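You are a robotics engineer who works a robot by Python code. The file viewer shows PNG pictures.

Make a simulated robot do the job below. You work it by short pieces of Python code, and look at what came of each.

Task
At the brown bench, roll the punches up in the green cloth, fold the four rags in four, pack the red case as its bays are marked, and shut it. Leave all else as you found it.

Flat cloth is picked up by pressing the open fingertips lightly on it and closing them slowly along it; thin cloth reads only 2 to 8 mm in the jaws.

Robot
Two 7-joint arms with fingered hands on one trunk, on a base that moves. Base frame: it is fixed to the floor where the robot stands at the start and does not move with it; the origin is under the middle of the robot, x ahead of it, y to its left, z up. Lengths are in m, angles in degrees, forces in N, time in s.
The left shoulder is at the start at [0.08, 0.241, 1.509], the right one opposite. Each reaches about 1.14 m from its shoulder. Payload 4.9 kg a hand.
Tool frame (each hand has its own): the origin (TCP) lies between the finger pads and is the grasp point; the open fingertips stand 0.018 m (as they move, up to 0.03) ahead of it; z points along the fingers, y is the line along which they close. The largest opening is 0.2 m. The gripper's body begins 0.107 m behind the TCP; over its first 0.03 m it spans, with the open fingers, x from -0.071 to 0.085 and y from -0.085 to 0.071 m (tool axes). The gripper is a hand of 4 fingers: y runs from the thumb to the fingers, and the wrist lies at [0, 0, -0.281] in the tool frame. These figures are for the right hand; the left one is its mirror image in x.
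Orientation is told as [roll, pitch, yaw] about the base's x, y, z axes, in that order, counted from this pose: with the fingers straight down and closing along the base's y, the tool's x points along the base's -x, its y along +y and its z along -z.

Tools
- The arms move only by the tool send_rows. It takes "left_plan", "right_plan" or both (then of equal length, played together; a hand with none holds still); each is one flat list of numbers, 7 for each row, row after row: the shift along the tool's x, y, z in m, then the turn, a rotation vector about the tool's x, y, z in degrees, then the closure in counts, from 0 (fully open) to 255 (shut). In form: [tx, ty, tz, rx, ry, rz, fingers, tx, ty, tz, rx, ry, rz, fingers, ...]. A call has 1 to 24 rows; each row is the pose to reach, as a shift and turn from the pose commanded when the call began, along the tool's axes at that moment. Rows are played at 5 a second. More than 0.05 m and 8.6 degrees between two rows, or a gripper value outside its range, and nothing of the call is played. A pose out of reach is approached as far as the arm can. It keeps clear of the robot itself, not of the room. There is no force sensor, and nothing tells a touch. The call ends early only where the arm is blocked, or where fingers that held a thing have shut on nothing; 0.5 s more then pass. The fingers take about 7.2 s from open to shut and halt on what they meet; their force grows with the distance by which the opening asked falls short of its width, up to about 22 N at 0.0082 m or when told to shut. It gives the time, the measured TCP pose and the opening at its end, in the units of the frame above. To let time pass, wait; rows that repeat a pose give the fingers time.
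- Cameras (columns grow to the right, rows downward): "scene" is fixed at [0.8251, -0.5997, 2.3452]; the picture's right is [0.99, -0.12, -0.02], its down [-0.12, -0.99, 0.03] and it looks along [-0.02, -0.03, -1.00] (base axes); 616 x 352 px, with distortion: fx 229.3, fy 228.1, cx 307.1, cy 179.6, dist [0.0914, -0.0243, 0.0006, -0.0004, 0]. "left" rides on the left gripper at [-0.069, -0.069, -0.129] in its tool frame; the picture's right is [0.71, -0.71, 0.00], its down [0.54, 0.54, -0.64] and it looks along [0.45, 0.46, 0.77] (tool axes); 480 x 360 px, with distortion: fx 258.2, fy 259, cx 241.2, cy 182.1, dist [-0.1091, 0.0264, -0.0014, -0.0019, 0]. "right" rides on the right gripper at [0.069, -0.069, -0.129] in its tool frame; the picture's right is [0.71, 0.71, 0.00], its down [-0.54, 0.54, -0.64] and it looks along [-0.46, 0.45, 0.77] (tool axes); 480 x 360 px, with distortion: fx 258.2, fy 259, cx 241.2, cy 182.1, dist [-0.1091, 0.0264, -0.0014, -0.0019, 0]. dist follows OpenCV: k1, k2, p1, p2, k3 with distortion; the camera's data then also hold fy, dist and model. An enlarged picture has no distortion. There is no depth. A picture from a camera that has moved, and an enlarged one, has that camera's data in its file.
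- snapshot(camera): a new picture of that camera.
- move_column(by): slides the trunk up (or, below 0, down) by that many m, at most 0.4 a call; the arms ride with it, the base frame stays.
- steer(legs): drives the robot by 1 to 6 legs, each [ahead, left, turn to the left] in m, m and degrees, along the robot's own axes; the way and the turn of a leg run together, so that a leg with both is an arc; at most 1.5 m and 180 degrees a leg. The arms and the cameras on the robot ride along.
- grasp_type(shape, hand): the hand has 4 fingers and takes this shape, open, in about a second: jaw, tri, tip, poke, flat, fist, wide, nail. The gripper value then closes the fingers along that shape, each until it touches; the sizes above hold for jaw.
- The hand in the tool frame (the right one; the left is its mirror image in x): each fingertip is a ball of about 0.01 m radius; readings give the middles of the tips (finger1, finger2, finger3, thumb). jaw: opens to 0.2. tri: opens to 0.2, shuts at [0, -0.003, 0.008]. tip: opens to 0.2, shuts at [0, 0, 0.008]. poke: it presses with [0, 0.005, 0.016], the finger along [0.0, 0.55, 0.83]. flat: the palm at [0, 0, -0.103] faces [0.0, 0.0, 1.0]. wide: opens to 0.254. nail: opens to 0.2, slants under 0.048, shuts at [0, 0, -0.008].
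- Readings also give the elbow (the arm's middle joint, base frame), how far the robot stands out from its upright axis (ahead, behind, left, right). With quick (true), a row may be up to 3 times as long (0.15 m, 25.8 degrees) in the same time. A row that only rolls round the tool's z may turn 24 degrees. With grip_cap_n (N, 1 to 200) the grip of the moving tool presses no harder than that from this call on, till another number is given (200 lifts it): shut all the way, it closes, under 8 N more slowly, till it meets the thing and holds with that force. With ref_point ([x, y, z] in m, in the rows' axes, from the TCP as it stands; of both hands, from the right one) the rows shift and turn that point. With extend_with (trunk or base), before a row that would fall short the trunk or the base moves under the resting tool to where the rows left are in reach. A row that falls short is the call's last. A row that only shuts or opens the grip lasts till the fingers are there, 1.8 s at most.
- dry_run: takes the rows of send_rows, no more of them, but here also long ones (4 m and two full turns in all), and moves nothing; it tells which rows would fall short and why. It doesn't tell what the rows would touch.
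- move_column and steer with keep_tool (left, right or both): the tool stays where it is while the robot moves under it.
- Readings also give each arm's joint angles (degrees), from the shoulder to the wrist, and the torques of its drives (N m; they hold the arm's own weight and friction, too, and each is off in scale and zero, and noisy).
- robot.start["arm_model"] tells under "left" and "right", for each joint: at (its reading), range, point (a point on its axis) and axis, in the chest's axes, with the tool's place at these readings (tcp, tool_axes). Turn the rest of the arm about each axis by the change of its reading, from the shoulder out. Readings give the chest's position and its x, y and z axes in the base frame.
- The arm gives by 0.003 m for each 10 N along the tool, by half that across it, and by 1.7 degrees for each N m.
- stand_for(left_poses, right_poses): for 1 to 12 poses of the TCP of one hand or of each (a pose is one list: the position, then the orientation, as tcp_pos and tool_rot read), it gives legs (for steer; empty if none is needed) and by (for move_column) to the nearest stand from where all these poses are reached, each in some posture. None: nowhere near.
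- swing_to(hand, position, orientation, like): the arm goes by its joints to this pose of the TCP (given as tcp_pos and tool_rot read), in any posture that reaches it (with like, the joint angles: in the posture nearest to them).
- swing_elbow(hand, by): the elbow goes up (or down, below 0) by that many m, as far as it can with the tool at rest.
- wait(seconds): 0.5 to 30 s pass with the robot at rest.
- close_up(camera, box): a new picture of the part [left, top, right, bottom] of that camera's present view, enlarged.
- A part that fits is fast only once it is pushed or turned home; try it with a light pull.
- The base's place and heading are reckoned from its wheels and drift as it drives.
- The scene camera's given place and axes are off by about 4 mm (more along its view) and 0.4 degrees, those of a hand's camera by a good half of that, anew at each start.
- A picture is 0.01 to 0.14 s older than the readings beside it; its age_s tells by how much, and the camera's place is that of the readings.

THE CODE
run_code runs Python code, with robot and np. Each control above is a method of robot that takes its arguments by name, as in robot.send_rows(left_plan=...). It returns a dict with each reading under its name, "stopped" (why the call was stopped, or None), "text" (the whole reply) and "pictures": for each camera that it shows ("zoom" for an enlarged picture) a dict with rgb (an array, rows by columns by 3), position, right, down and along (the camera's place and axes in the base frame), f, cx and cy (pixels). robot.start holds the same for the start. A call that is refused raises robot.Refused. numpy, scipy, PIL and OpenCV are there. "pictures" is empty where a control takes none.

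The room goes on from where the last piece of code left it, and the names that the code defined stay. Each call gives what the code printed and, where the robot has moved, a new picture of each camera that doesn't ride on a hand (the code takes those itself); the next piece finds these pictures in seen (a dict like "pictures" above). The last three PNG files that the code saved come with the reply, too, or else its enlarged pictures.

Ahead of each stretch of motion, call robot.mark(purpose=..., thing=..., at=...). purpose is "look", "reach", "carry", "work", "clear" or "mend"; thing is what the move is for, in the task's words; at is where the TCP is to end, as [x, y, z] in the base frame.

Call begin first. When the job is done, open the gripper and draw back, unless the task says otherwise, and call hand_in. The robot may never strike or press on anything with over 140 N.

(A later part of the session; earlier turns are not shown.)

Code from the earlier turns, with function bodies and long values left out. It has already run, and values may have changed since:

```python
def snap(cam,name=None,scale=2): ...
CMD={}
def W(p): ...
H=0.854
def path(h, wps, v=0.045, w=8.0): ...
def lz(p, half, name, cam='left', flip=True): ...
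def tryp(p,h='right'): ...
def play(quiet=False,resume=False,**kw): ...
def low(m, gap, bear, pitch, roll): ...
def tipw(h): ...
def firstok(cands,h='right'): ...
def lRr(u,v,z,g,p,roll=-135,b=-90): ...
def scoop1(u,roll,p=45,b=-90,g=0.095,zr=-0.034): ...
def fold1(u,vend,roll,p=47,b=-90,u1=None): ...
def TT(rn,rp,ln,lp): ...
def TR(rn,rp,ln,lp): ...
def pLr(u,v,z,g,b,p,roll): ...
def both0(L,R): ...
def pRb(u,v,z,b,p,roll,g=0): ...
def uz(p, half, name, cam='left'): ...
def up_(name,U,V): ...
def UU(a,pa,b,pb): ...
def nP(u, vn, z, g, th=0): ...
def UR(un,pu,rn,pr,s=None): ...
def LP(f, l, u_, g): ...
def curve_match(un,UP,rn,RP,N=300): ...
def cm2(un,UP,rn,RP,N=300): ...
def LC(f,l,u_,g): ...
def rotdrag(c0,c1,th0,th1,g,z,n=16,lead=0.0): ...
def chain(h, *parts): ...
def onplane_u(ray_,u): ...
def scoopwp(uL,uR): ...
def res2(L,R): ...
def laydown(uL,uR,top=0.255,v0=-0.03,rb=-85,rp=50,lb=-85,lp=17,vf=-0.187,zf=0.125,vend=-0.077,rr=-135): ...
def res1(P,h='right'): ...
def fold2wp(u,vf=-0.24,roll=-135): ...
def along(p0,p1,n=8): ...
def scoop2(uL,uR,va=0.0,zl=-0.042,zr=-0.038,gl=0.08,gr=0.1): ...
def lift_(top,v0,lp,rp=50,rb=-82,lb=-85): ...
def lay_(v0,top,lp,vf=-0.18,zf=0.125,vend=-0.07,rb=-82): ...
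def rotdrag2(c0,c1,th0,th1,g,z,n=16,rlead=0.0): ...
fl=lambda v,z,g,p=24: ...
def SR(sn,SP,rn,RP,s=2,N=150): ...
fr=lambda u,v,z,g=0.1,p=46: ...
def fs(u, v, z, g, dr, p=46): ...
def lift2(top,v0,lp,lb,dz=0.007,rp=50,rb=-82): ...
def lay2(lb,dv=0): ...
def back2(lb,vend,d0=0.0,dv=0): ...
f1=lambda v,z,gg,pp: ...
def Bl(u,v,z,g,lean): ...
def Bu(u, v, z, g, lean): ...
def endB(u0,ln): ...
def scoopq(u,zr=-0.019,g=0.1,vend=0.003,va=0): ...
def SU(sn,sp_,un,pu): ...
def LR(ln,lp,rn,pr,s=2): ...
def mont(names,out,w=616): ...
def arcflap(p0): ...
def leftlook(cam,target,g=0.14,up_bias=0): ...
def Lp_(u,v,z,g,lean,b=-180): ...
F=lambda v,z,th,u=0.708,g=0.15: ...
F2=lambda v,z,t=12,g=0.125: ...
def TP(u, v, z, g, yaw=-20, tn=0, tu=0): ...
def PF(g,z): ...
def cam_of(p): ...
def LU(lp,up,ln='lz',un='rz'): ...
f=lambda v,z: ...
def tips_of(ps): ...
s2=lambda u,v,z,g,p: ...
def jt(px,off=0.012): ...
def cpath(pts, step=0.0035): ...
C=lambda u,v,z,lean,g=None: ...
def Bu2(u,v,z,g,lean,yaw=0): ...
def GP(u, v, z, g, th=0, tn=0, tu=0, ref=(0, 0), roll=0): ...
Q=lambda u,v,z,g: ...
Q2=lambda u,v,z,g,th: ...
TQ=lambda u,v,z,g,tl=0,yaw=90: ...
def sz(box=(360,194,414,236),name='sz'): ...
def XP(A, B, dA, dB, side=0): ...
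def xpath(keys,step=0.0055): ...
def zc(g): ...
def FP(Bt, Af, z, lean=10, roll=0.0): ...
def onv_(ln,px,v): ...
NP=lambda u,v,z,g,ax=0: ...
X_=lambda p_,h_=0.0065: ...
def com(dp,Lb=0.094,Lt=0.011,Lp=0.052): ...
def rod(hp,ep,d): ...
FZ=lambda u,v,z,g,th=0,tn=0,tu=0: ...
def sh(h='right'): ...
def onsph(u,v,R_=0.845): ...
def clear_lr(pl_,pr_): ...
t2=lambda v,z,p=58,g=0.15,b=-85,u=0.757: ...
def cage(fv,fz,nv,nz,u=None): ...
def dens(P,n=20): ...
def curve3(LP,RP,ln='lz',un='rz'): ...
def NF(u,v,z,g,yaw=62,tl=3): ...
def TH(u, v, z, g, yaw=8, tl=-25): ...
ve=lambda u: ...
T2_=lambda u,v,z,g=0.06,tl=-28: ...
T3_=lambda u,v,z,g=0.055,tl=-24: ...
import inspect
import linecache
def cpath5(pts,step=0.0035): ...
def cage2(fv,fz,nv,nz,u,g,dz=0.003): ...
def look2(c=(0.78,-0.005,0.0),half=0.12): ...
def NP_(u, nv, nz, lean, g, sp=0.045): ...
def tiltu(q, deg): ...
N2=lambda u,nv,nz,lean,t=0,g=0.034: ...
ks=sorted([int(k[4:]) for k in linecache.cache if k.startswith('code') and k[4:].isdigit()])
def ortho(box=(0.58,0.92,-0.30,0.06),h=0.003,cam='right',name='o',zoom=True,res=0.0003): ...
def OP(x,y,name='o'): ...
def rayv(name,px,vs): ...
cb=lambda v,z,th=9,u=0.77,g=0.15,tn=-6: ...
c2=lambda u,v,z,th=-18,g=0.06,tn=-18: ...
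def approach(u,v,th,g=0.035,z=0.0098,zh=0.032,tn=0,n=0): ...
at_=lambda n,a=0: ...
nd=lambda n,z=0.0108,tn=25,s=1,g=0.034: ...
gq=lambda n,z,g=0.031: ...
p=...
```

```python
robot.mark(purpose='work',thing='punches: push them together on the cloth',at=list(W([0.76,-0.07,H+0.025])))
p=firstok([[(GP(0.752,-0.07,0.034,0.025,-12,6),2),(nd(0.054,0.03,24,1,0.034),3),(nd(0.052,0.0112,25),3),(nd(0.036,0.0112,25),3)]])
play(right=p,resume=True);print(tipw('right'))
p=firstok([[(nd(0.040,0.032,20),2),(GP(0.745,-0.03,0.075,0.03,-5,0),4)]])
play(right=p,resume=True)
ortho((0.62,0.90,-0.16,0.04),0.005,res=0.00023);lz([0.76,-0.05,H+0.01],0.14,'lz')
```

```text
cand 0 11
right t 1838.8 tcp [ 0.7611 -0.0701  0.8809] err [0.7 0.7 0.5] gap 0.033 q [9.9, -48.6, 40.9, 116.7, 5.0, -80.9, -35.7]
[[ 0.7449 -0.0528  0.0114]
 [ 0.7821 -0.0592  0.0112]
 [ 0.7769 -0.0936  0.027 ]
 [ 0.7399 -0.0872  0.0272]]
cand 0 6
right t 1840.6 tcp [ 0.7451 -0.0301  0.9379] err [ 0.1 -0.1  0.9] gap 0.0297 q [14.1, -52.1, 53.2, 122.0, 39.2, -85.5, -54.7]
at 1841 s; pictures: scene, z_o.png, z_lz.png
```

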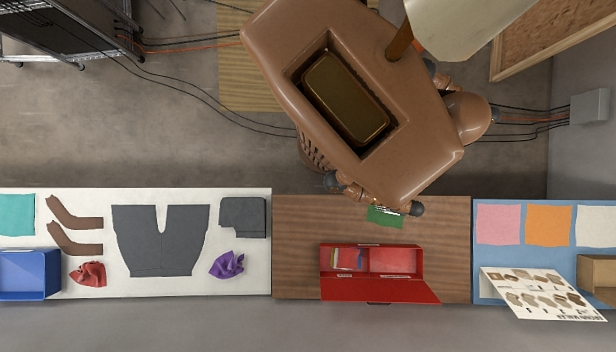

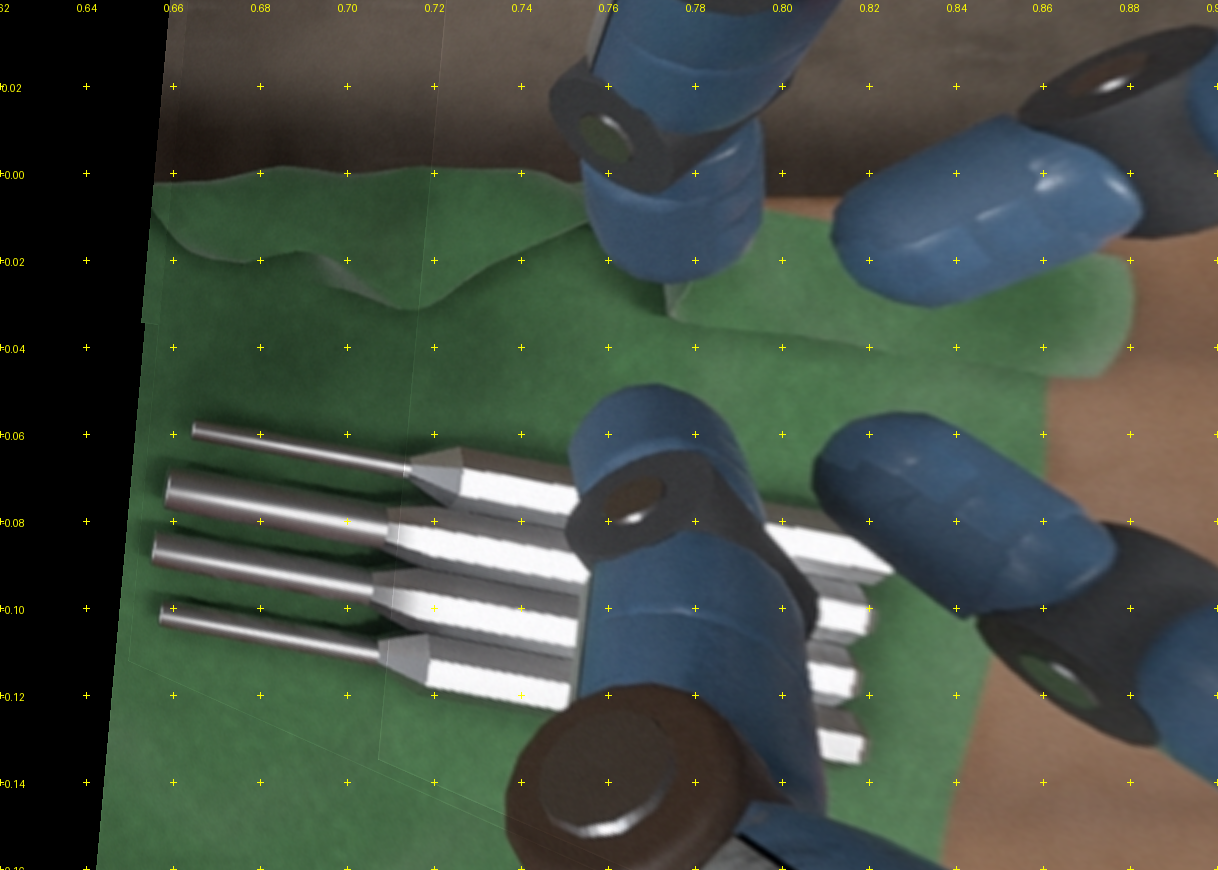

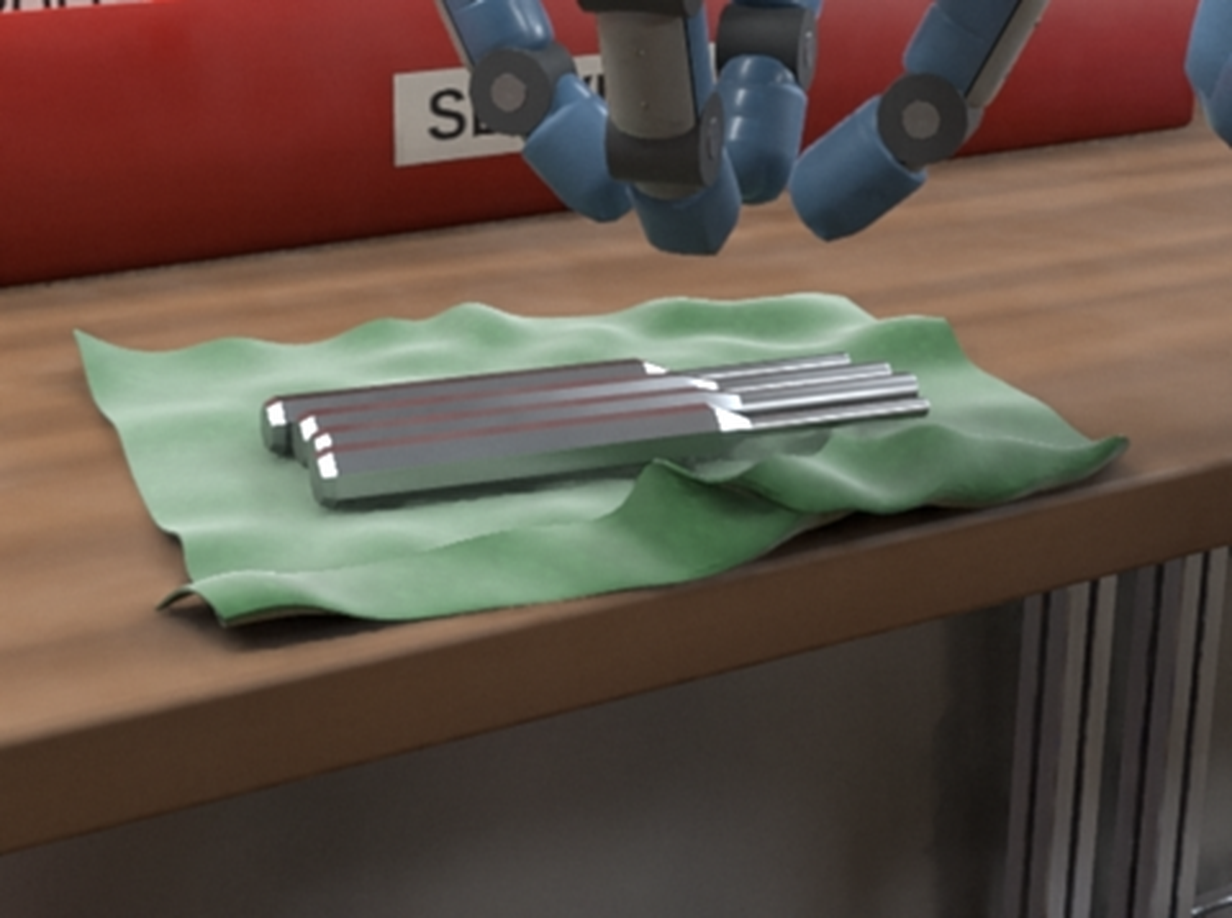

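```python
def rig(pt,c,ang,d):
    a=np.radians(ang);R=np.array([[np.cos(a),-np.sin(a)],[np.sin(a),np.cos(a)]]);return np.array(c)+R@(np.array(pt)-c)+np.array(d)
m0=np.array([0.752,-0.052]);t0=-7.4;cR=np.array([0.74,-0.094])
dr=lambda s,z,g=0.196:GP(*rig(m0,cR,11*s,np.array([0.008,0.031])*s),z,g,t0+11*s,3,0,(0,-1))
print(tips_of(dr(0,0.0055)).round(4),tips_of(dr(1,0.0055)).round(4))
robot.mark(purpose='work',thing='green cloth: draw its near flap over the bench edge',at=list(W([0.75,0.055,H+0.01])))
p=firstok([[(GP(0.748,0.0,0.06,0.13,-6,2),18),(dr(0,0.025),12),(dr(0,0.0055),3)]])
print(clear_lr(CMD['left'],p))
play(right=p,resume=True);print(tipw('right'))
p=firstok([[(dr(1,0.0055),8)]])
play(right=p,resume=True);print(tipw('right'))
lz([0.76,-0.02,H+0.0],0.15,'lz');snap('right','r')
```

```text
[[ 0.6962  0.1083 -0.0025]
 [ 0.8469  0.0888 -0.0025]
 [ 0.8274 -0.0618  0.0055]
 [ 0.6766 -0.0422  0.0055]] [[ 0.6664  0.1273 -0.0025]
 [ 0.8181  0.1368 -0.0025]
 [ 0.8276 -0.0147  0.0055]
 [ 0.6759 -0.0243  0.0055]]
cand 0 33
0.17315204698821862
right t 1848.0 tcp [0.7622 0.0233 0.8639] err [ 0.3 -0.4  0.4] gap 0.1953 q [12.8, -49.4, 41.3, 117.9, 27.7, -78.6, -44.0]
[[ 0.6967  0.1085 -0.0016]
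 [ 0.8474  0.0886 -0.0022]
 [ 0.8274 -0.0624  0.0059]
 [ 0.6766 -0.0431  0.0061]]
cand 0 8
right t 1850.1 tcp [0.7468 0.0566 0.864 ] err [-0.2 -0.1  0.5] gap 0.1959 q [12.1, -53.6, 35.5, 121.3, 25.5, -75.1, -48.4]
[[ 0.6663  0.1277 -0.0022]
 [ 0.818   0.1369 -0.0023]
 [ 0.8272 -0.0151  0.0067]
 [ 0.6759 -0.0234  0.0064]]
at 1850 s; pictures: scene, z_lz.png, s_r.png
```

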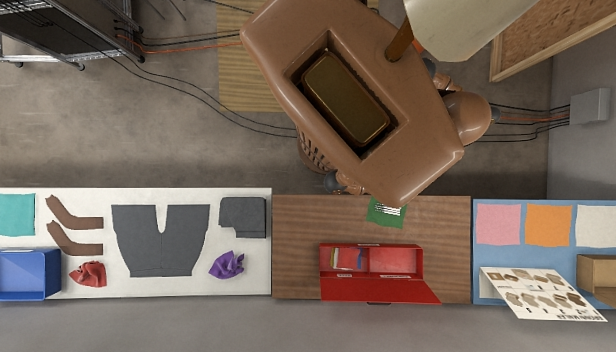

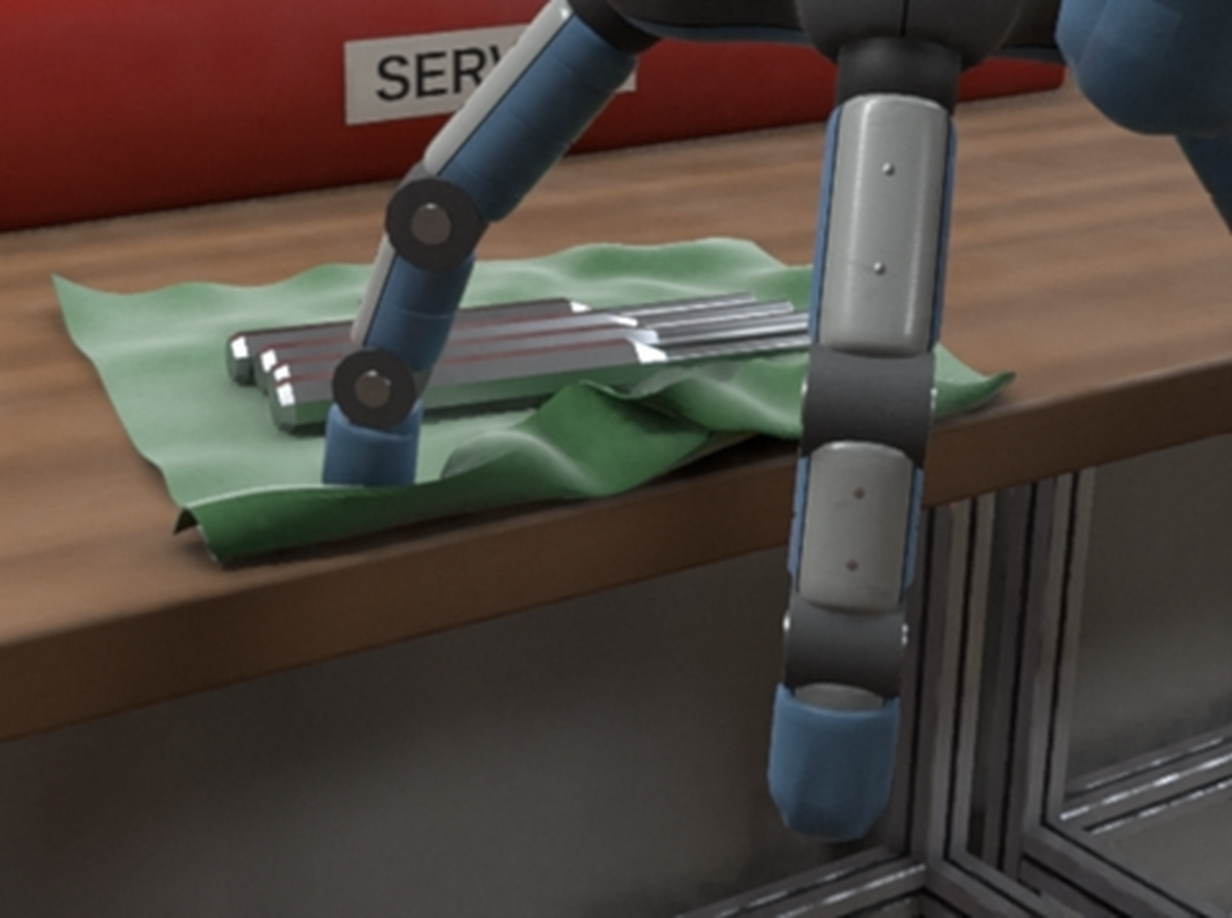

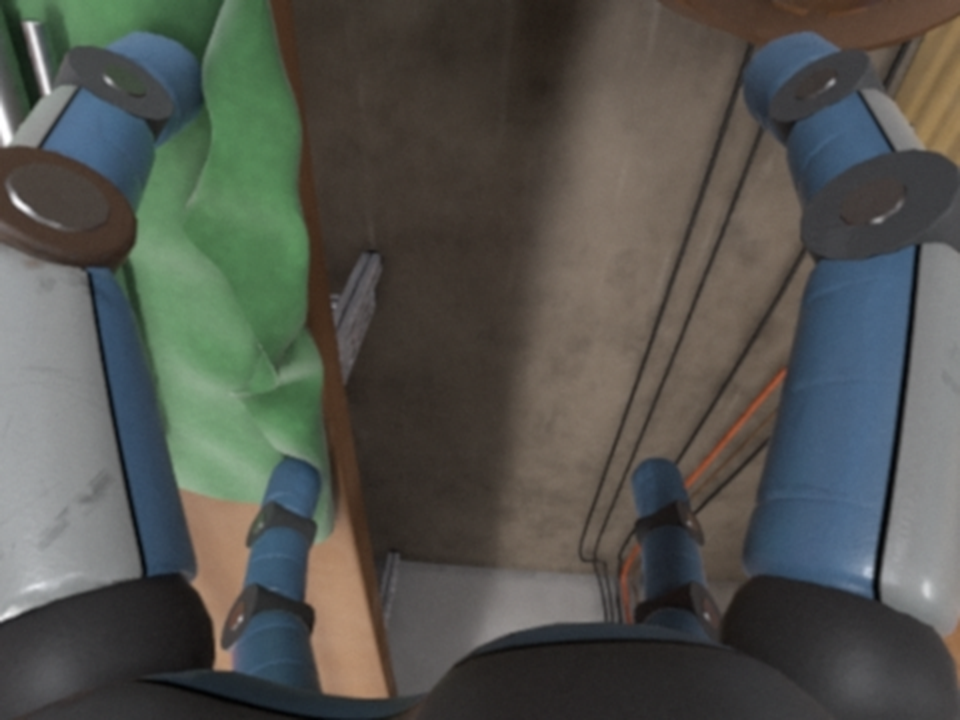

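```python
sw=lambda v,z,g=0.196,u=0.752,th=3.6:GP(u,v,z,g,th,3,0,(0,-1))
p=firstok([[(sw(-0.005,0.007),2),(sw(0.012,0.008),2),(sw(0.03,0.002),2)]])
play(right=p,resume=True);print(tipw('right'))
lz([0.76,-0.02,H+0.0],0.15,'lz');snap('right','r')
```

```text
cand 0 6
right t 1851.7 tcp [0.7468 0.1066 0.8604] err [-0.4  0.4  0.4] gap 0.1959 q [12.4, -53.3, 29.1, 123.9, 20.4, -75.6, -42.4]
[[ 0.6663  0.1776 -0.0058]
 [ 0.818   0.1868 -0.0059]
 [ 0.8271  0.0348  0.0031]
 [ 0.6758  0.0266  0.0028]]
at 1853 s; pictures: scene, z_lz.png, s_r.png
```

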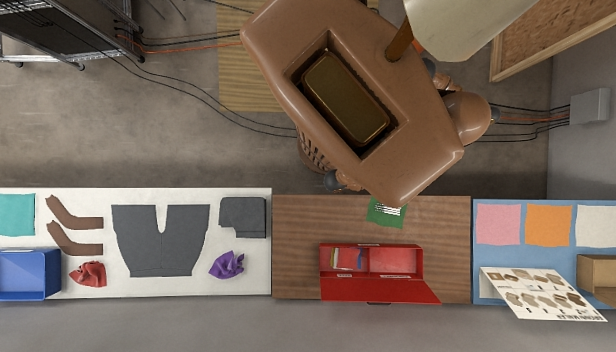

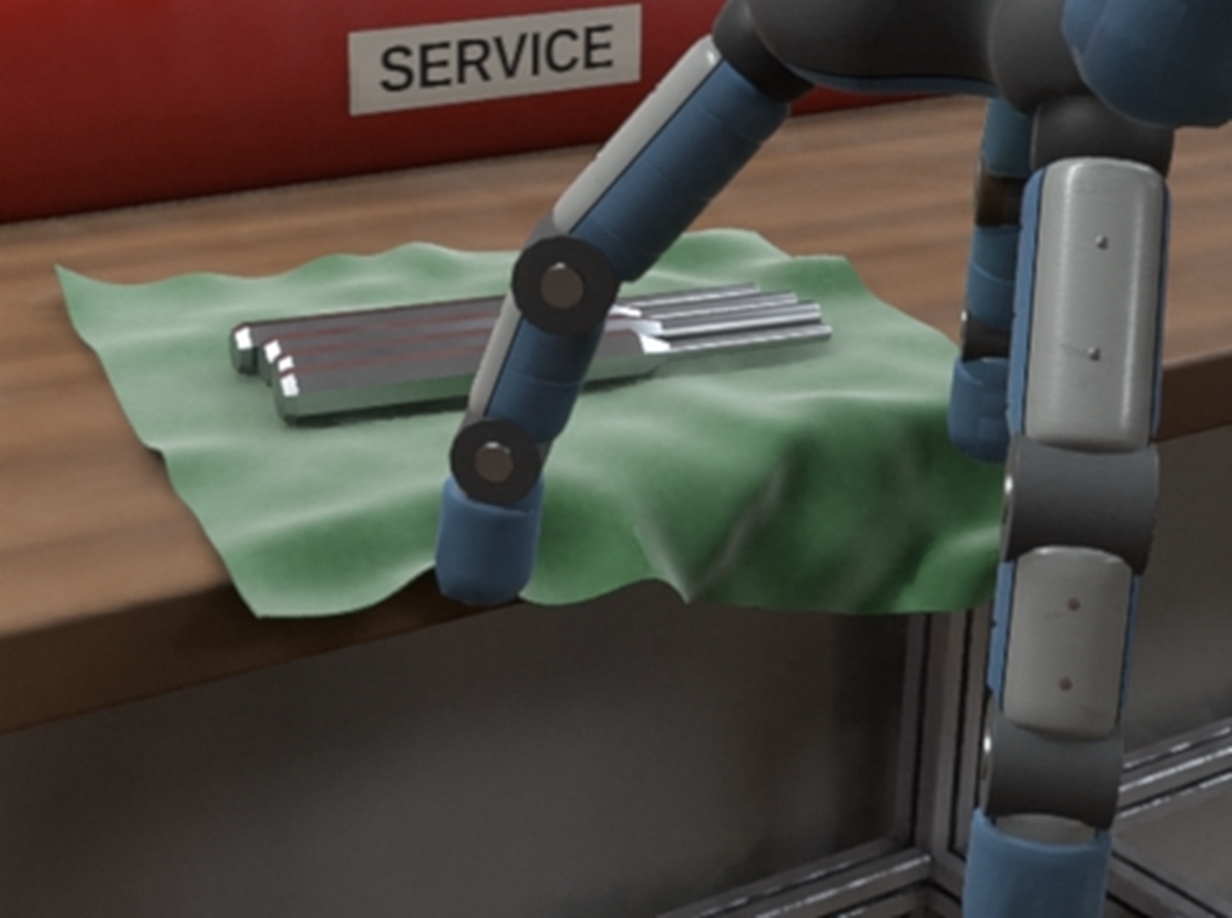

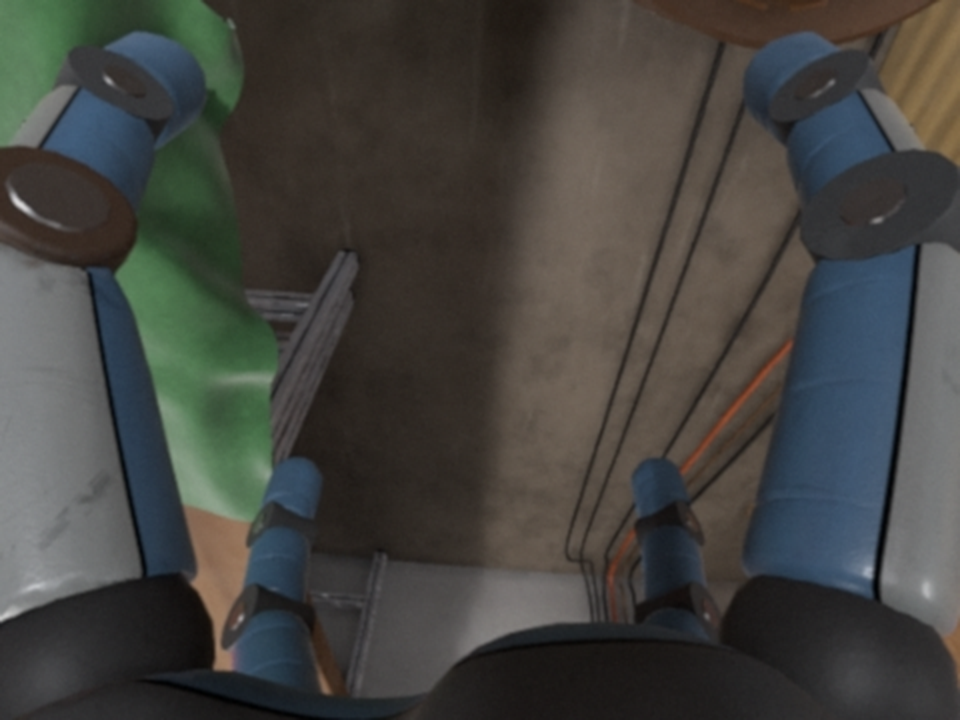

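```python
p=firstok([[(sw(0.02,0.022),1),(dr(0.1,0.024),2),(dr(0,0.016),1),(dr(0,0.0022),3)]])
play(right=p,resume=True);print(tipw('right'))
p=firstok([[(dr(1,0.0022),8)]])
play(right=p,resume=True);print(tipw('right'))
lz([0.76,-0.02,H+0.0],0.15,'lz');snap('right','r');sz((355,190,425,248))
```

```text
cand 0 7
right t 1854.8 tcp [0.7619 0.0236 0.8624] err [ 0.  -0.   2.2] gap 0.1959 q [11.2, -50.5, 40.7, 118.0, 27.1, -77.5, -41.9]
[[ 0.6961  0.1084 -0.0044]
 [ 0.8469  0.089  -0.0047]
 [ 0.8273 -0.0619  0.0057]
 [ 0.676  -0.0429  0.0055]]
cand 0 8
right t 1856.6 tcp [0.747  0.055  0.8623] err [-0.2 -1.7  2.1] gap 0.1953 q [10.6, -54.4, 35.0, 121.2, 24.6, -74.2, -46.0]
[[ 0.6667  0.1261 -0.0052]
 [ 0.8184  0.1349 -0.0049]
 [ 0.8273 -0.0165  0.0063]
 [ 0.6772 -0.0248  0.0057]]
at 1858 s; pictures: scene, z_lz.png, s_r.png, z_sz.png
```

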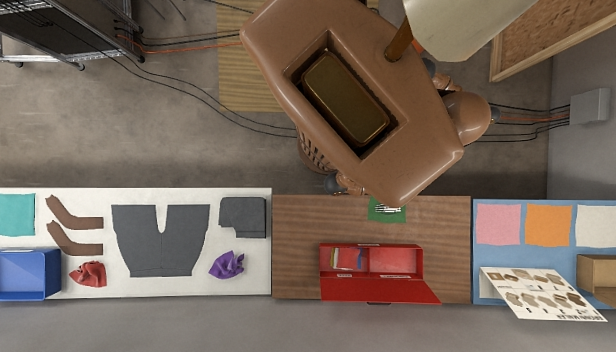

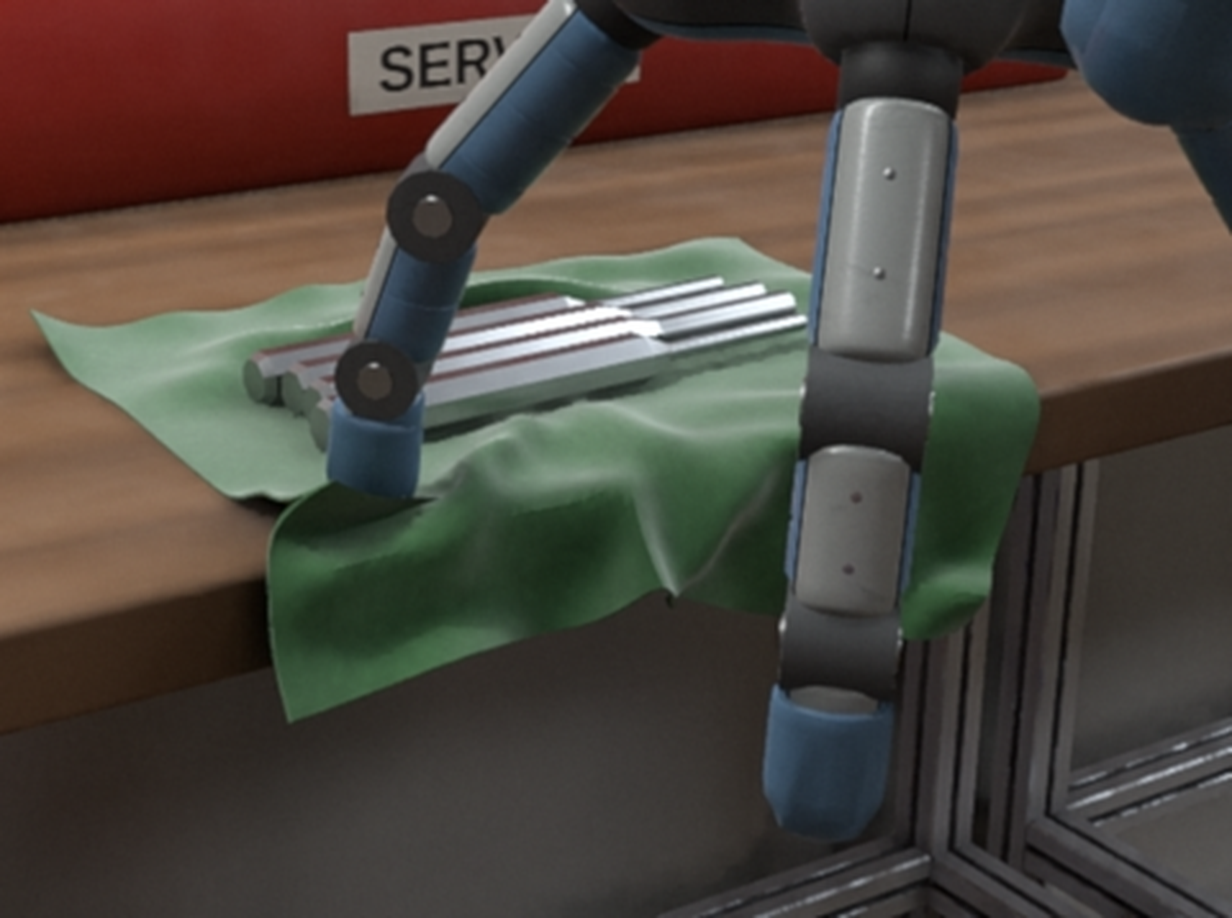

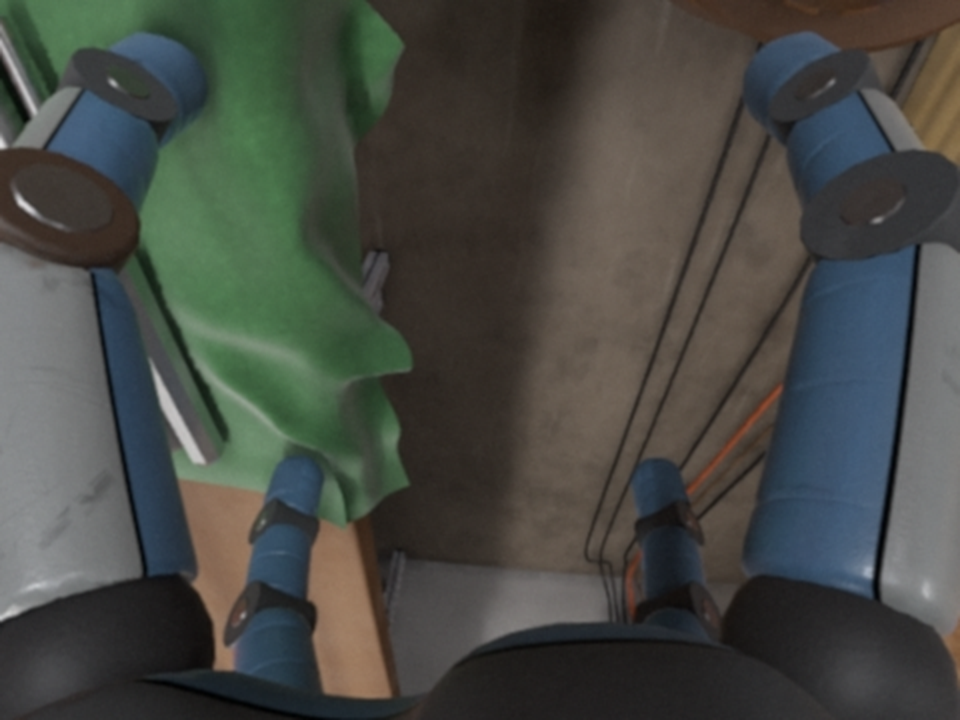

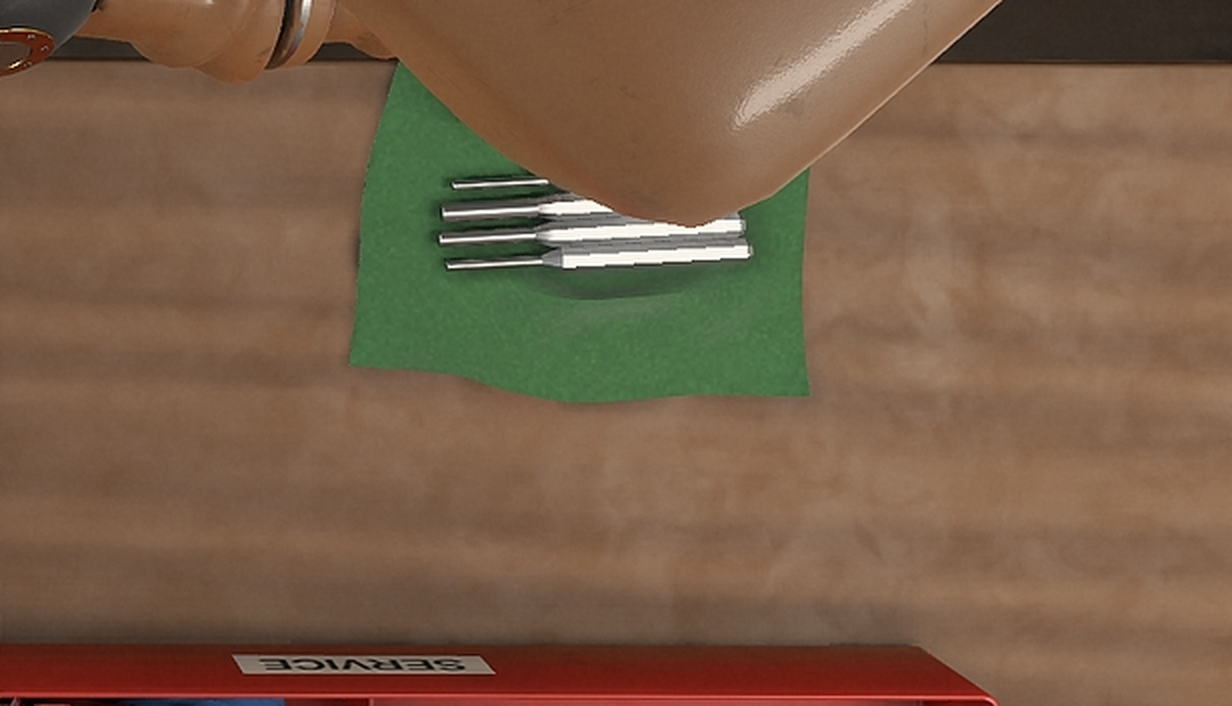

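```python
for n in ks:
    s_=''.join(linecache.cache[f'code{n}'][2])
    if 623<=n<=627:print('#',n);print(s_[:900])
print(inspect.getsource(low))
for px in [(290,720),(520,642),(672,597),(790,615),(930,638),(990,590),(1038,400)]:print(px,rayv('lz',px,(0.0,0.01,0.02,0.03)))
```

```text
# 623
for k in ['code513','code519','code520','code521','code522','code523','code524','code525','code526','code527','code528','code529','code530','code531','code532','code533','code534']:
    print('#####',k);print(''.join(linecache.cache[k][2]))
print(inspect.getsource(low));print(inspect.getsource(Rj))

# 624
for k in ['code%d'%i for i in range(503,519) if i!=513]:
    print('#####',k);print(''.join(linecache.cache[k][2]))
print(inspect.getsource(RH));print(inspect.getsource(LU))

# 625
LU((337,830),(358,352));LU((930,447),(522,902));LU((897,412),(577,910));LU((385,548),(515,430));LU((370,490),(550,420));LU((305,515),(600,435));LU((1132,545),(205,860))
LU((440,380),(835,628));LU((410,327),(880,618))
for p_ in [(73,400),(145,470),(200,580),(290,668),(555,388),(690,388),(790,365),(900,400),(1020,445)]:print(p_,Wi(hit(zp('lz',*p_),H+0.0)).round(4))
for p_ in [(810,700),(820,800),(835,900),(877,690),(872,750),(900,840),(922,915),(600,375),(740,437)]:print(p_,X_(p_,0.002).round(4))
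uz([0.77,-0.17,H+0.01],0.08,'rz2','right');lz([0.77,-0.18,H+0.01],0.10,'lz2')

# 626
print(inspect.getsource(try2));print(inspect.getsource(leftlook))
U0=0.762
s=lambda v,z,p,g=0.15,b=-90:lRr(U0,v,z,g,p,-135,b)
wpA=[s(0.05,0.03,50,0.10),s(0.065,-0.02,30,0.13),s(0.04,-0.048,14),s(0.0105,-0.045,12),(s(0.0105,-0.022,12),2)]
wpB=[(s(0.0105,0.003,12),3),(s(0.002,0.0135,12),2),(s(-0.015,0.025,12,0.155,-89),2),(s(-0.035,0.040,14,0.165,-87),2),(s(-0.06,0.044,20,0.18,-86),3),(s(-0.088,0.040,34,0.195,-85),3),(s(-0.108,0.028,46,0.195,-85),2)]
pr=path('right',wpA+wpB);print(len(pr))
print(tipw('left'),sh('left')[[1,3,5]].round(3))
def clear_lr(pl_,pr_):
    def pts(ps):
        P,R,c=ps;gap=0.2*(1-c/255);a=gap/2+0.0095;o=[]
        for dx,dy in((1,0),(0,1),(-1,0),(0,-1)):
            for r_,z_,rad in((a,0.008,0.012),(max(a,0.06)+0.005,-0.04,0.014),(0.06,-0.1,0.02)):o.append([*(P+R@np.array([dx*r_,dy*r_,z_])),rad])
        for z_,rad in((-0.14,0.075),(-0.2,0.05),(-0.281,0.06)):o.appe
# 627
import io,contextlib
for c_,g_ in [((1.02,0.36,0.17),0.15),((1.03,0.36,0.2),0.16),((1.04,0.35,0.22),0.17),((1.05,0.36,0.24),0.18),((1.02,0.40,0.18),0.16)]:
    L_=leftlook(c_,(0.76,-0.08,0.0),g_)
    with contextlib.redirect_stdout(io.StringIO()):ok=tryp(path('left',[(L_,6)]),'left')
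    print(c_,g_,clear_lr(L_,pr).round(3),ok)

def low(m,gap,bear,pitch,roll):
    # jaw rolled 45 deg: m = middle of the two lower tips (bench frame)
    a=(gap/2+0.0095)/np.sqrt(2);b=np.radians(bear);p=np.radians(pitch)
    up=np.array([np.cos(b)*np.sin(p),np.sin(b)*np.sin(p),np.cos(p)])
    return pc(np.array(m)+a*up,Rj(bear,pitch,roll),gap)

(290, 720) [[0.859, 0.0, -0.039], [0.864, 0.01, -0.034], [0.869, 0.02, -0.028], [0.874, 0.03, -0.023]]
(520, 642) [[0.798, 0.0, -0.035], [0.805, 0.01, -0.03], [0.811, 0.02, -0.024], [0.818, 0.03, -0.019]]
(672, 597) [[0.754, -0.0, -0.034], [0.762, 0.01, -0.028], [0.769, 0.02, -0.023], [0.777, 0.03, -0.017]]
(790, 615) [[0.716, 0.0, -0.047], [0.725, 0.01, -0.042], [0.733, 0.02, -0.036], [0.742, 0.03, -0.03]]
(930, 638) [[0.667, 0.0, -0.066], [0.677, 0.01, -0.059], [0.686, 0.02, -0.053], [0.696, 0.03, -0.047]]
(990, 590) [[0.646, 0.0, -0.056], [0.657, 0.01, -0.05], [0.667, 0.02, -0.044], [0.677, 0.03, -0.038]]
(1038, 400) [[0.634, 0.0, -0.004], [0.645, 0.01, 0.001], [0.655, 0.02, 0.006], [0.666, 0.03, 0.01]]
at 1858 s; pictures: none, as the robot has not moved
```

```python
U0=0.75
s=lambda v,z,p,g=0.16,b=-90,u=None:lRr(U0 if u is None else u,v,z,g,p,-135,b)
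wpA=[(GP(0.752,-0.017,0.02,0.196,3.6,6,0,(0,-1)),2),(s(0.10,-0.045,52,0.18),5),(s(0.05,-0.072,22,0.165),4),(s(-0.006,-0.070,12),3),(s(-0.006,-0.05,12),2),(s(0.011,-0.046,12),2),(s(0.011,-0.022,12),2)]
pr=path('right',wpA);print(len(pr),tryp(pr),clear_lr(CMD['left'],pr))
print(np.array([tips_of(q)[[0,2]][:,1:].ravel() for q in pr]).round(3))
robot.mark(purpose='reach',thing='green cloth: near flap, from below',at=list(W([U0,0.0,H+0.04])))
if tryp(pr) and clear_lr(CMD['left'],pr)>0.015:
    play(right=pr,resume=True);print(tipw('right'))
    lz([0.76,-0.02,H],0.15,'lz');snap('right','r')
```

```text
20 True 0.07545462843050574
[[ 0.128 -0.001 -0.013  0.011]
 [ 0.129  0.004 -0.012  0.02 ]
 [ 0.125 -0.007 -0.014  0.025]
 [ 0.12  -0.017 -0.014  0.03 ]
 [ 0.114 -0.027 -0.014  0.034]
 [ 0.107 -0.036 -0.013  0.038]
 [ 0.1   -0.045 -0.011  0.042]
 [ 0.088 -0.054 -0.009  0.045]
 [ 0.076 -0.061 -0.006  0.047]
 [ 0.063 -0.067 -0.002  0.048]
 [ 0.05  -0.072  0.001  0.049]
 [ 0.031 -0.072 -0.01   0.051]
 [ 0.013 -0.071 -0.021  0.052]
 [-0.006 -0.07  -0.032  0.054]
 [-0.006 -0.06  -0.032  0.064]
 [-0.006 -0.05  -0.032  0.074]
 [ 0.003 -0.048 -0.024  0.076]
 [ 0.011 -0.046 -0.015  0.078]
 [ 0.011 -0.034 -0.015  0.09 ]
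 [ 0.011 -0.022 -0.015  0.102]]
right t 1862.0 tcp [0.7495 0.006  0.8963] err [-0.5  0.4  0.7] gap 0.1572 q [9.0, -37.7, 8.7, 97.2, -61.2, -103.4, -9.8]
[[ 0.6857  0.0114 -0.0209]
 [ 0.8132  0.0112 -0.0216]
 [ 0.813  -0.0146  0.1016]
 [ 0.6861 -0.0152  0.103 ]]
at 1862 s; pictures: scene, z_lz.png, s_r.png
```

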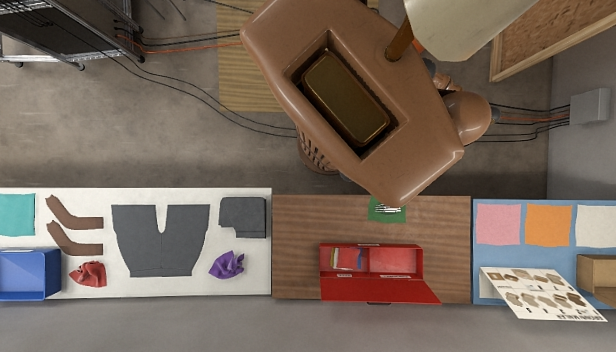

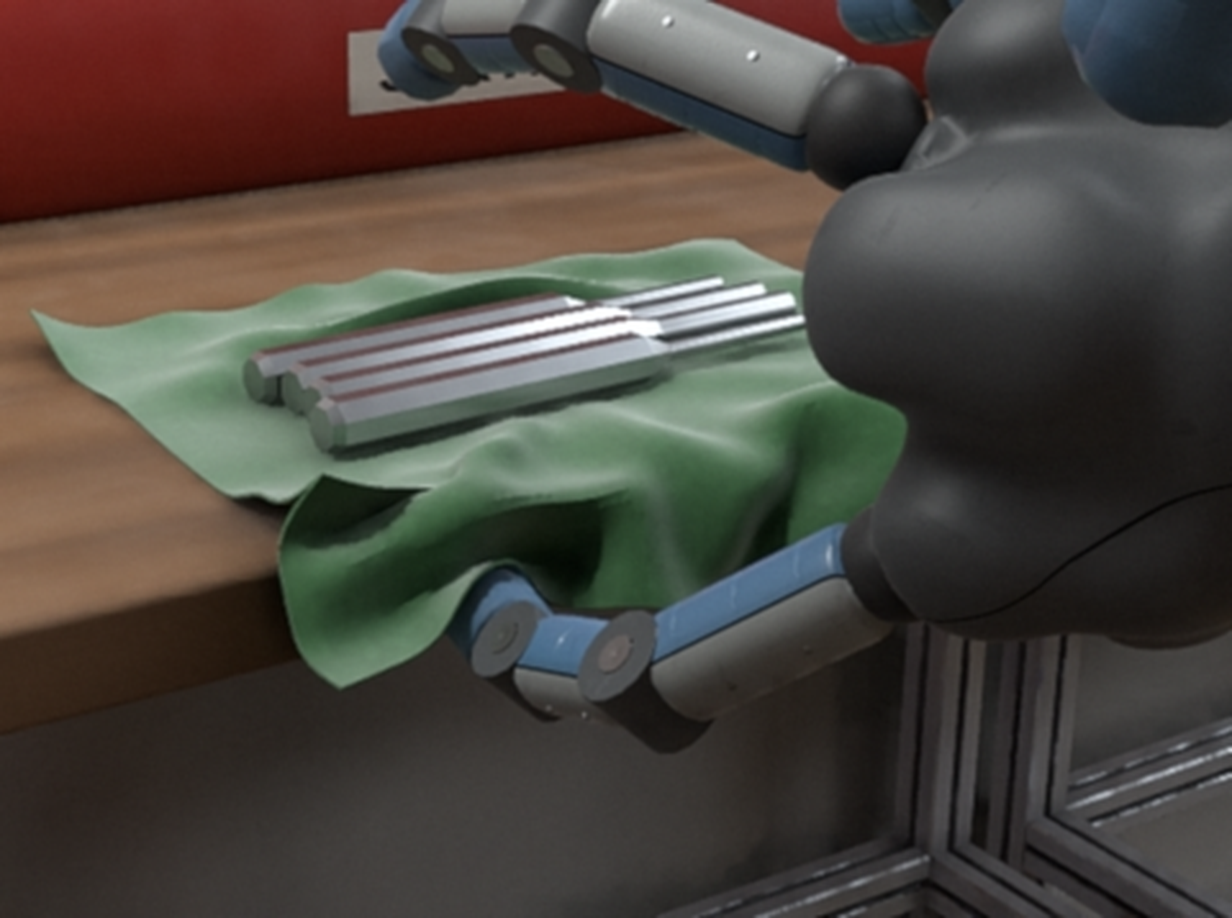

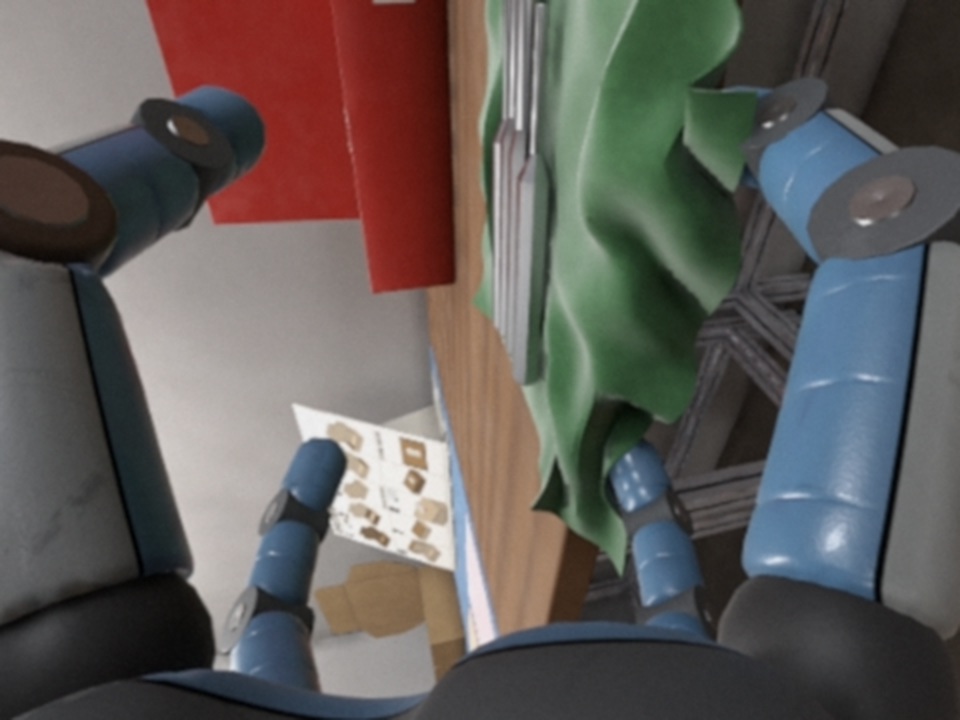

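```python
robot.mark(purpose='work',thing='green cloth: near flap over the punches',at=list(W([U0,-0.16,H+0.09])))
p=firstok([[(s(0.022,-0.008,12),2),(s(0.026,0.006,12),2)]])
play(right=p,resume=True);print(tipw('right'))
lz([0.76,-0.02,H+0.01],0.15,'lz');snap('right','r')
```

```text
cand 0 4
right t 1863.2 tcp [0.7495 0.0213 0.9242] err [-0.5  0.7  0.6] gap 0.1572 q [9.2, -39.0, 7.1, 102.4, -62.1, -106.6, -12.6]
[[0.6857 0.0266 0.0071]
 [0.8132 0.0265 0.0062]
 [0.8131 0.0008 0.1295]
 [0.6862 0.0002 0.131 ]]
at 1863 s; pictures: scene, z_lz.png, s_r.png
```

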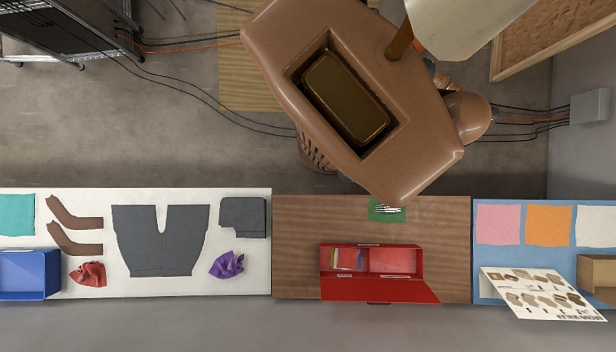

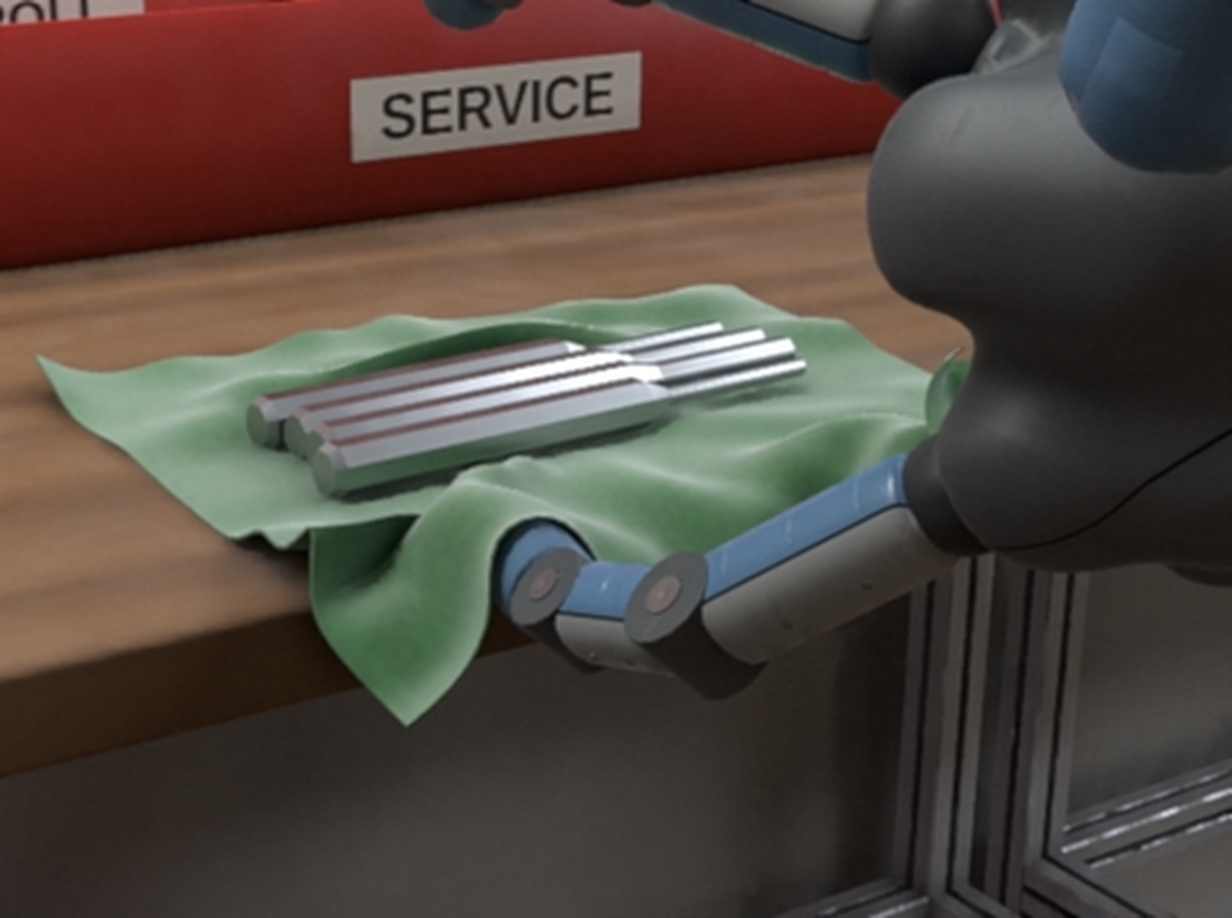

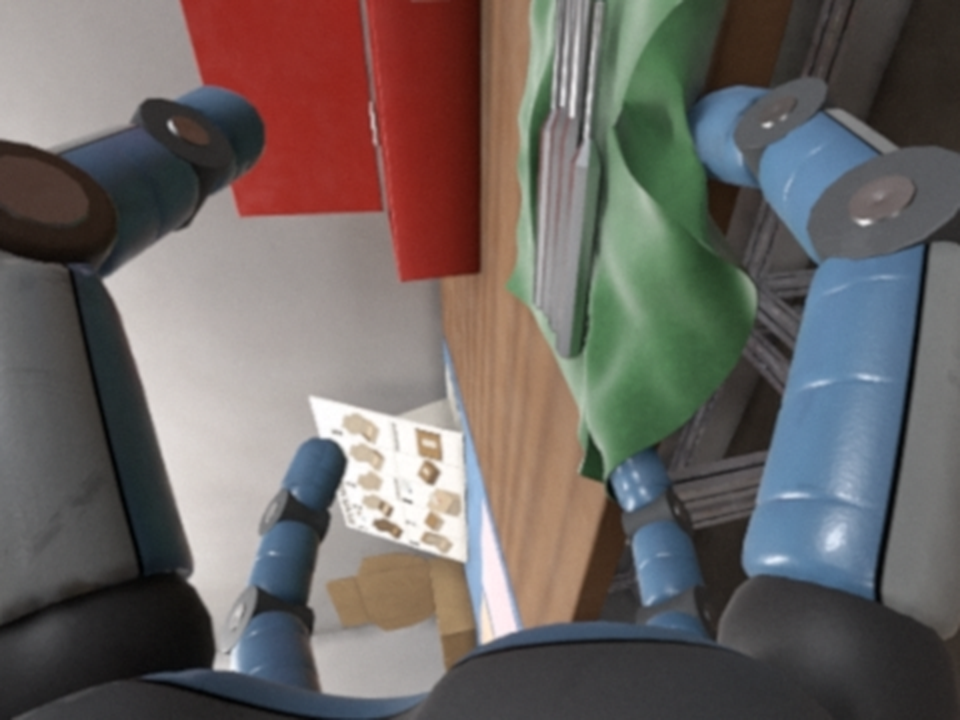

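```python
robot.mark(purpose='work',thing='green cloth: draw its near flap further over the bench edge',at=list(W([0.765,0.01,H-0.04])))
cg=lambda fv,fz,u=0.766:cage(fv,fz,fv+0.025,fz-0.088,u)
wp=[(s(0.05,-0.012,13,0.15),2),(s(0.05,-0.055,15,0.13),4),(cg(0.0,0.016),4),(cg(-0.038,0.018),3),(cg(-0.039,0.0005),3)]
p=firstok([wp]);print(clear_lr(CMD['left'],p))
play(right=p,resume=True);print(tipw('right'))
lz([0.76,-0.02,H+0.0],0.15,'lz');snap('right','r')
```

```text
cand 0 16
0.0849953996979533
right t 1867.0 tcp [ 0.7663 -0.018   0.8153] err [0.4 0.7 2.6] gap 0.1131 q [8.3, -31.6, 13.4, 82.9, -58.5, -93.6, -4.5]
[[ 0.7195 -0.0136 -0.0845]
 [ 0.8117 -0.0135 -0.0852]
 [ 0.8116 -0.0391  0.0053]
 [ 0.7195 -0.038   0.0048]]
at 1867 s; pictures: scene, z_lz.png, s_r.png
```

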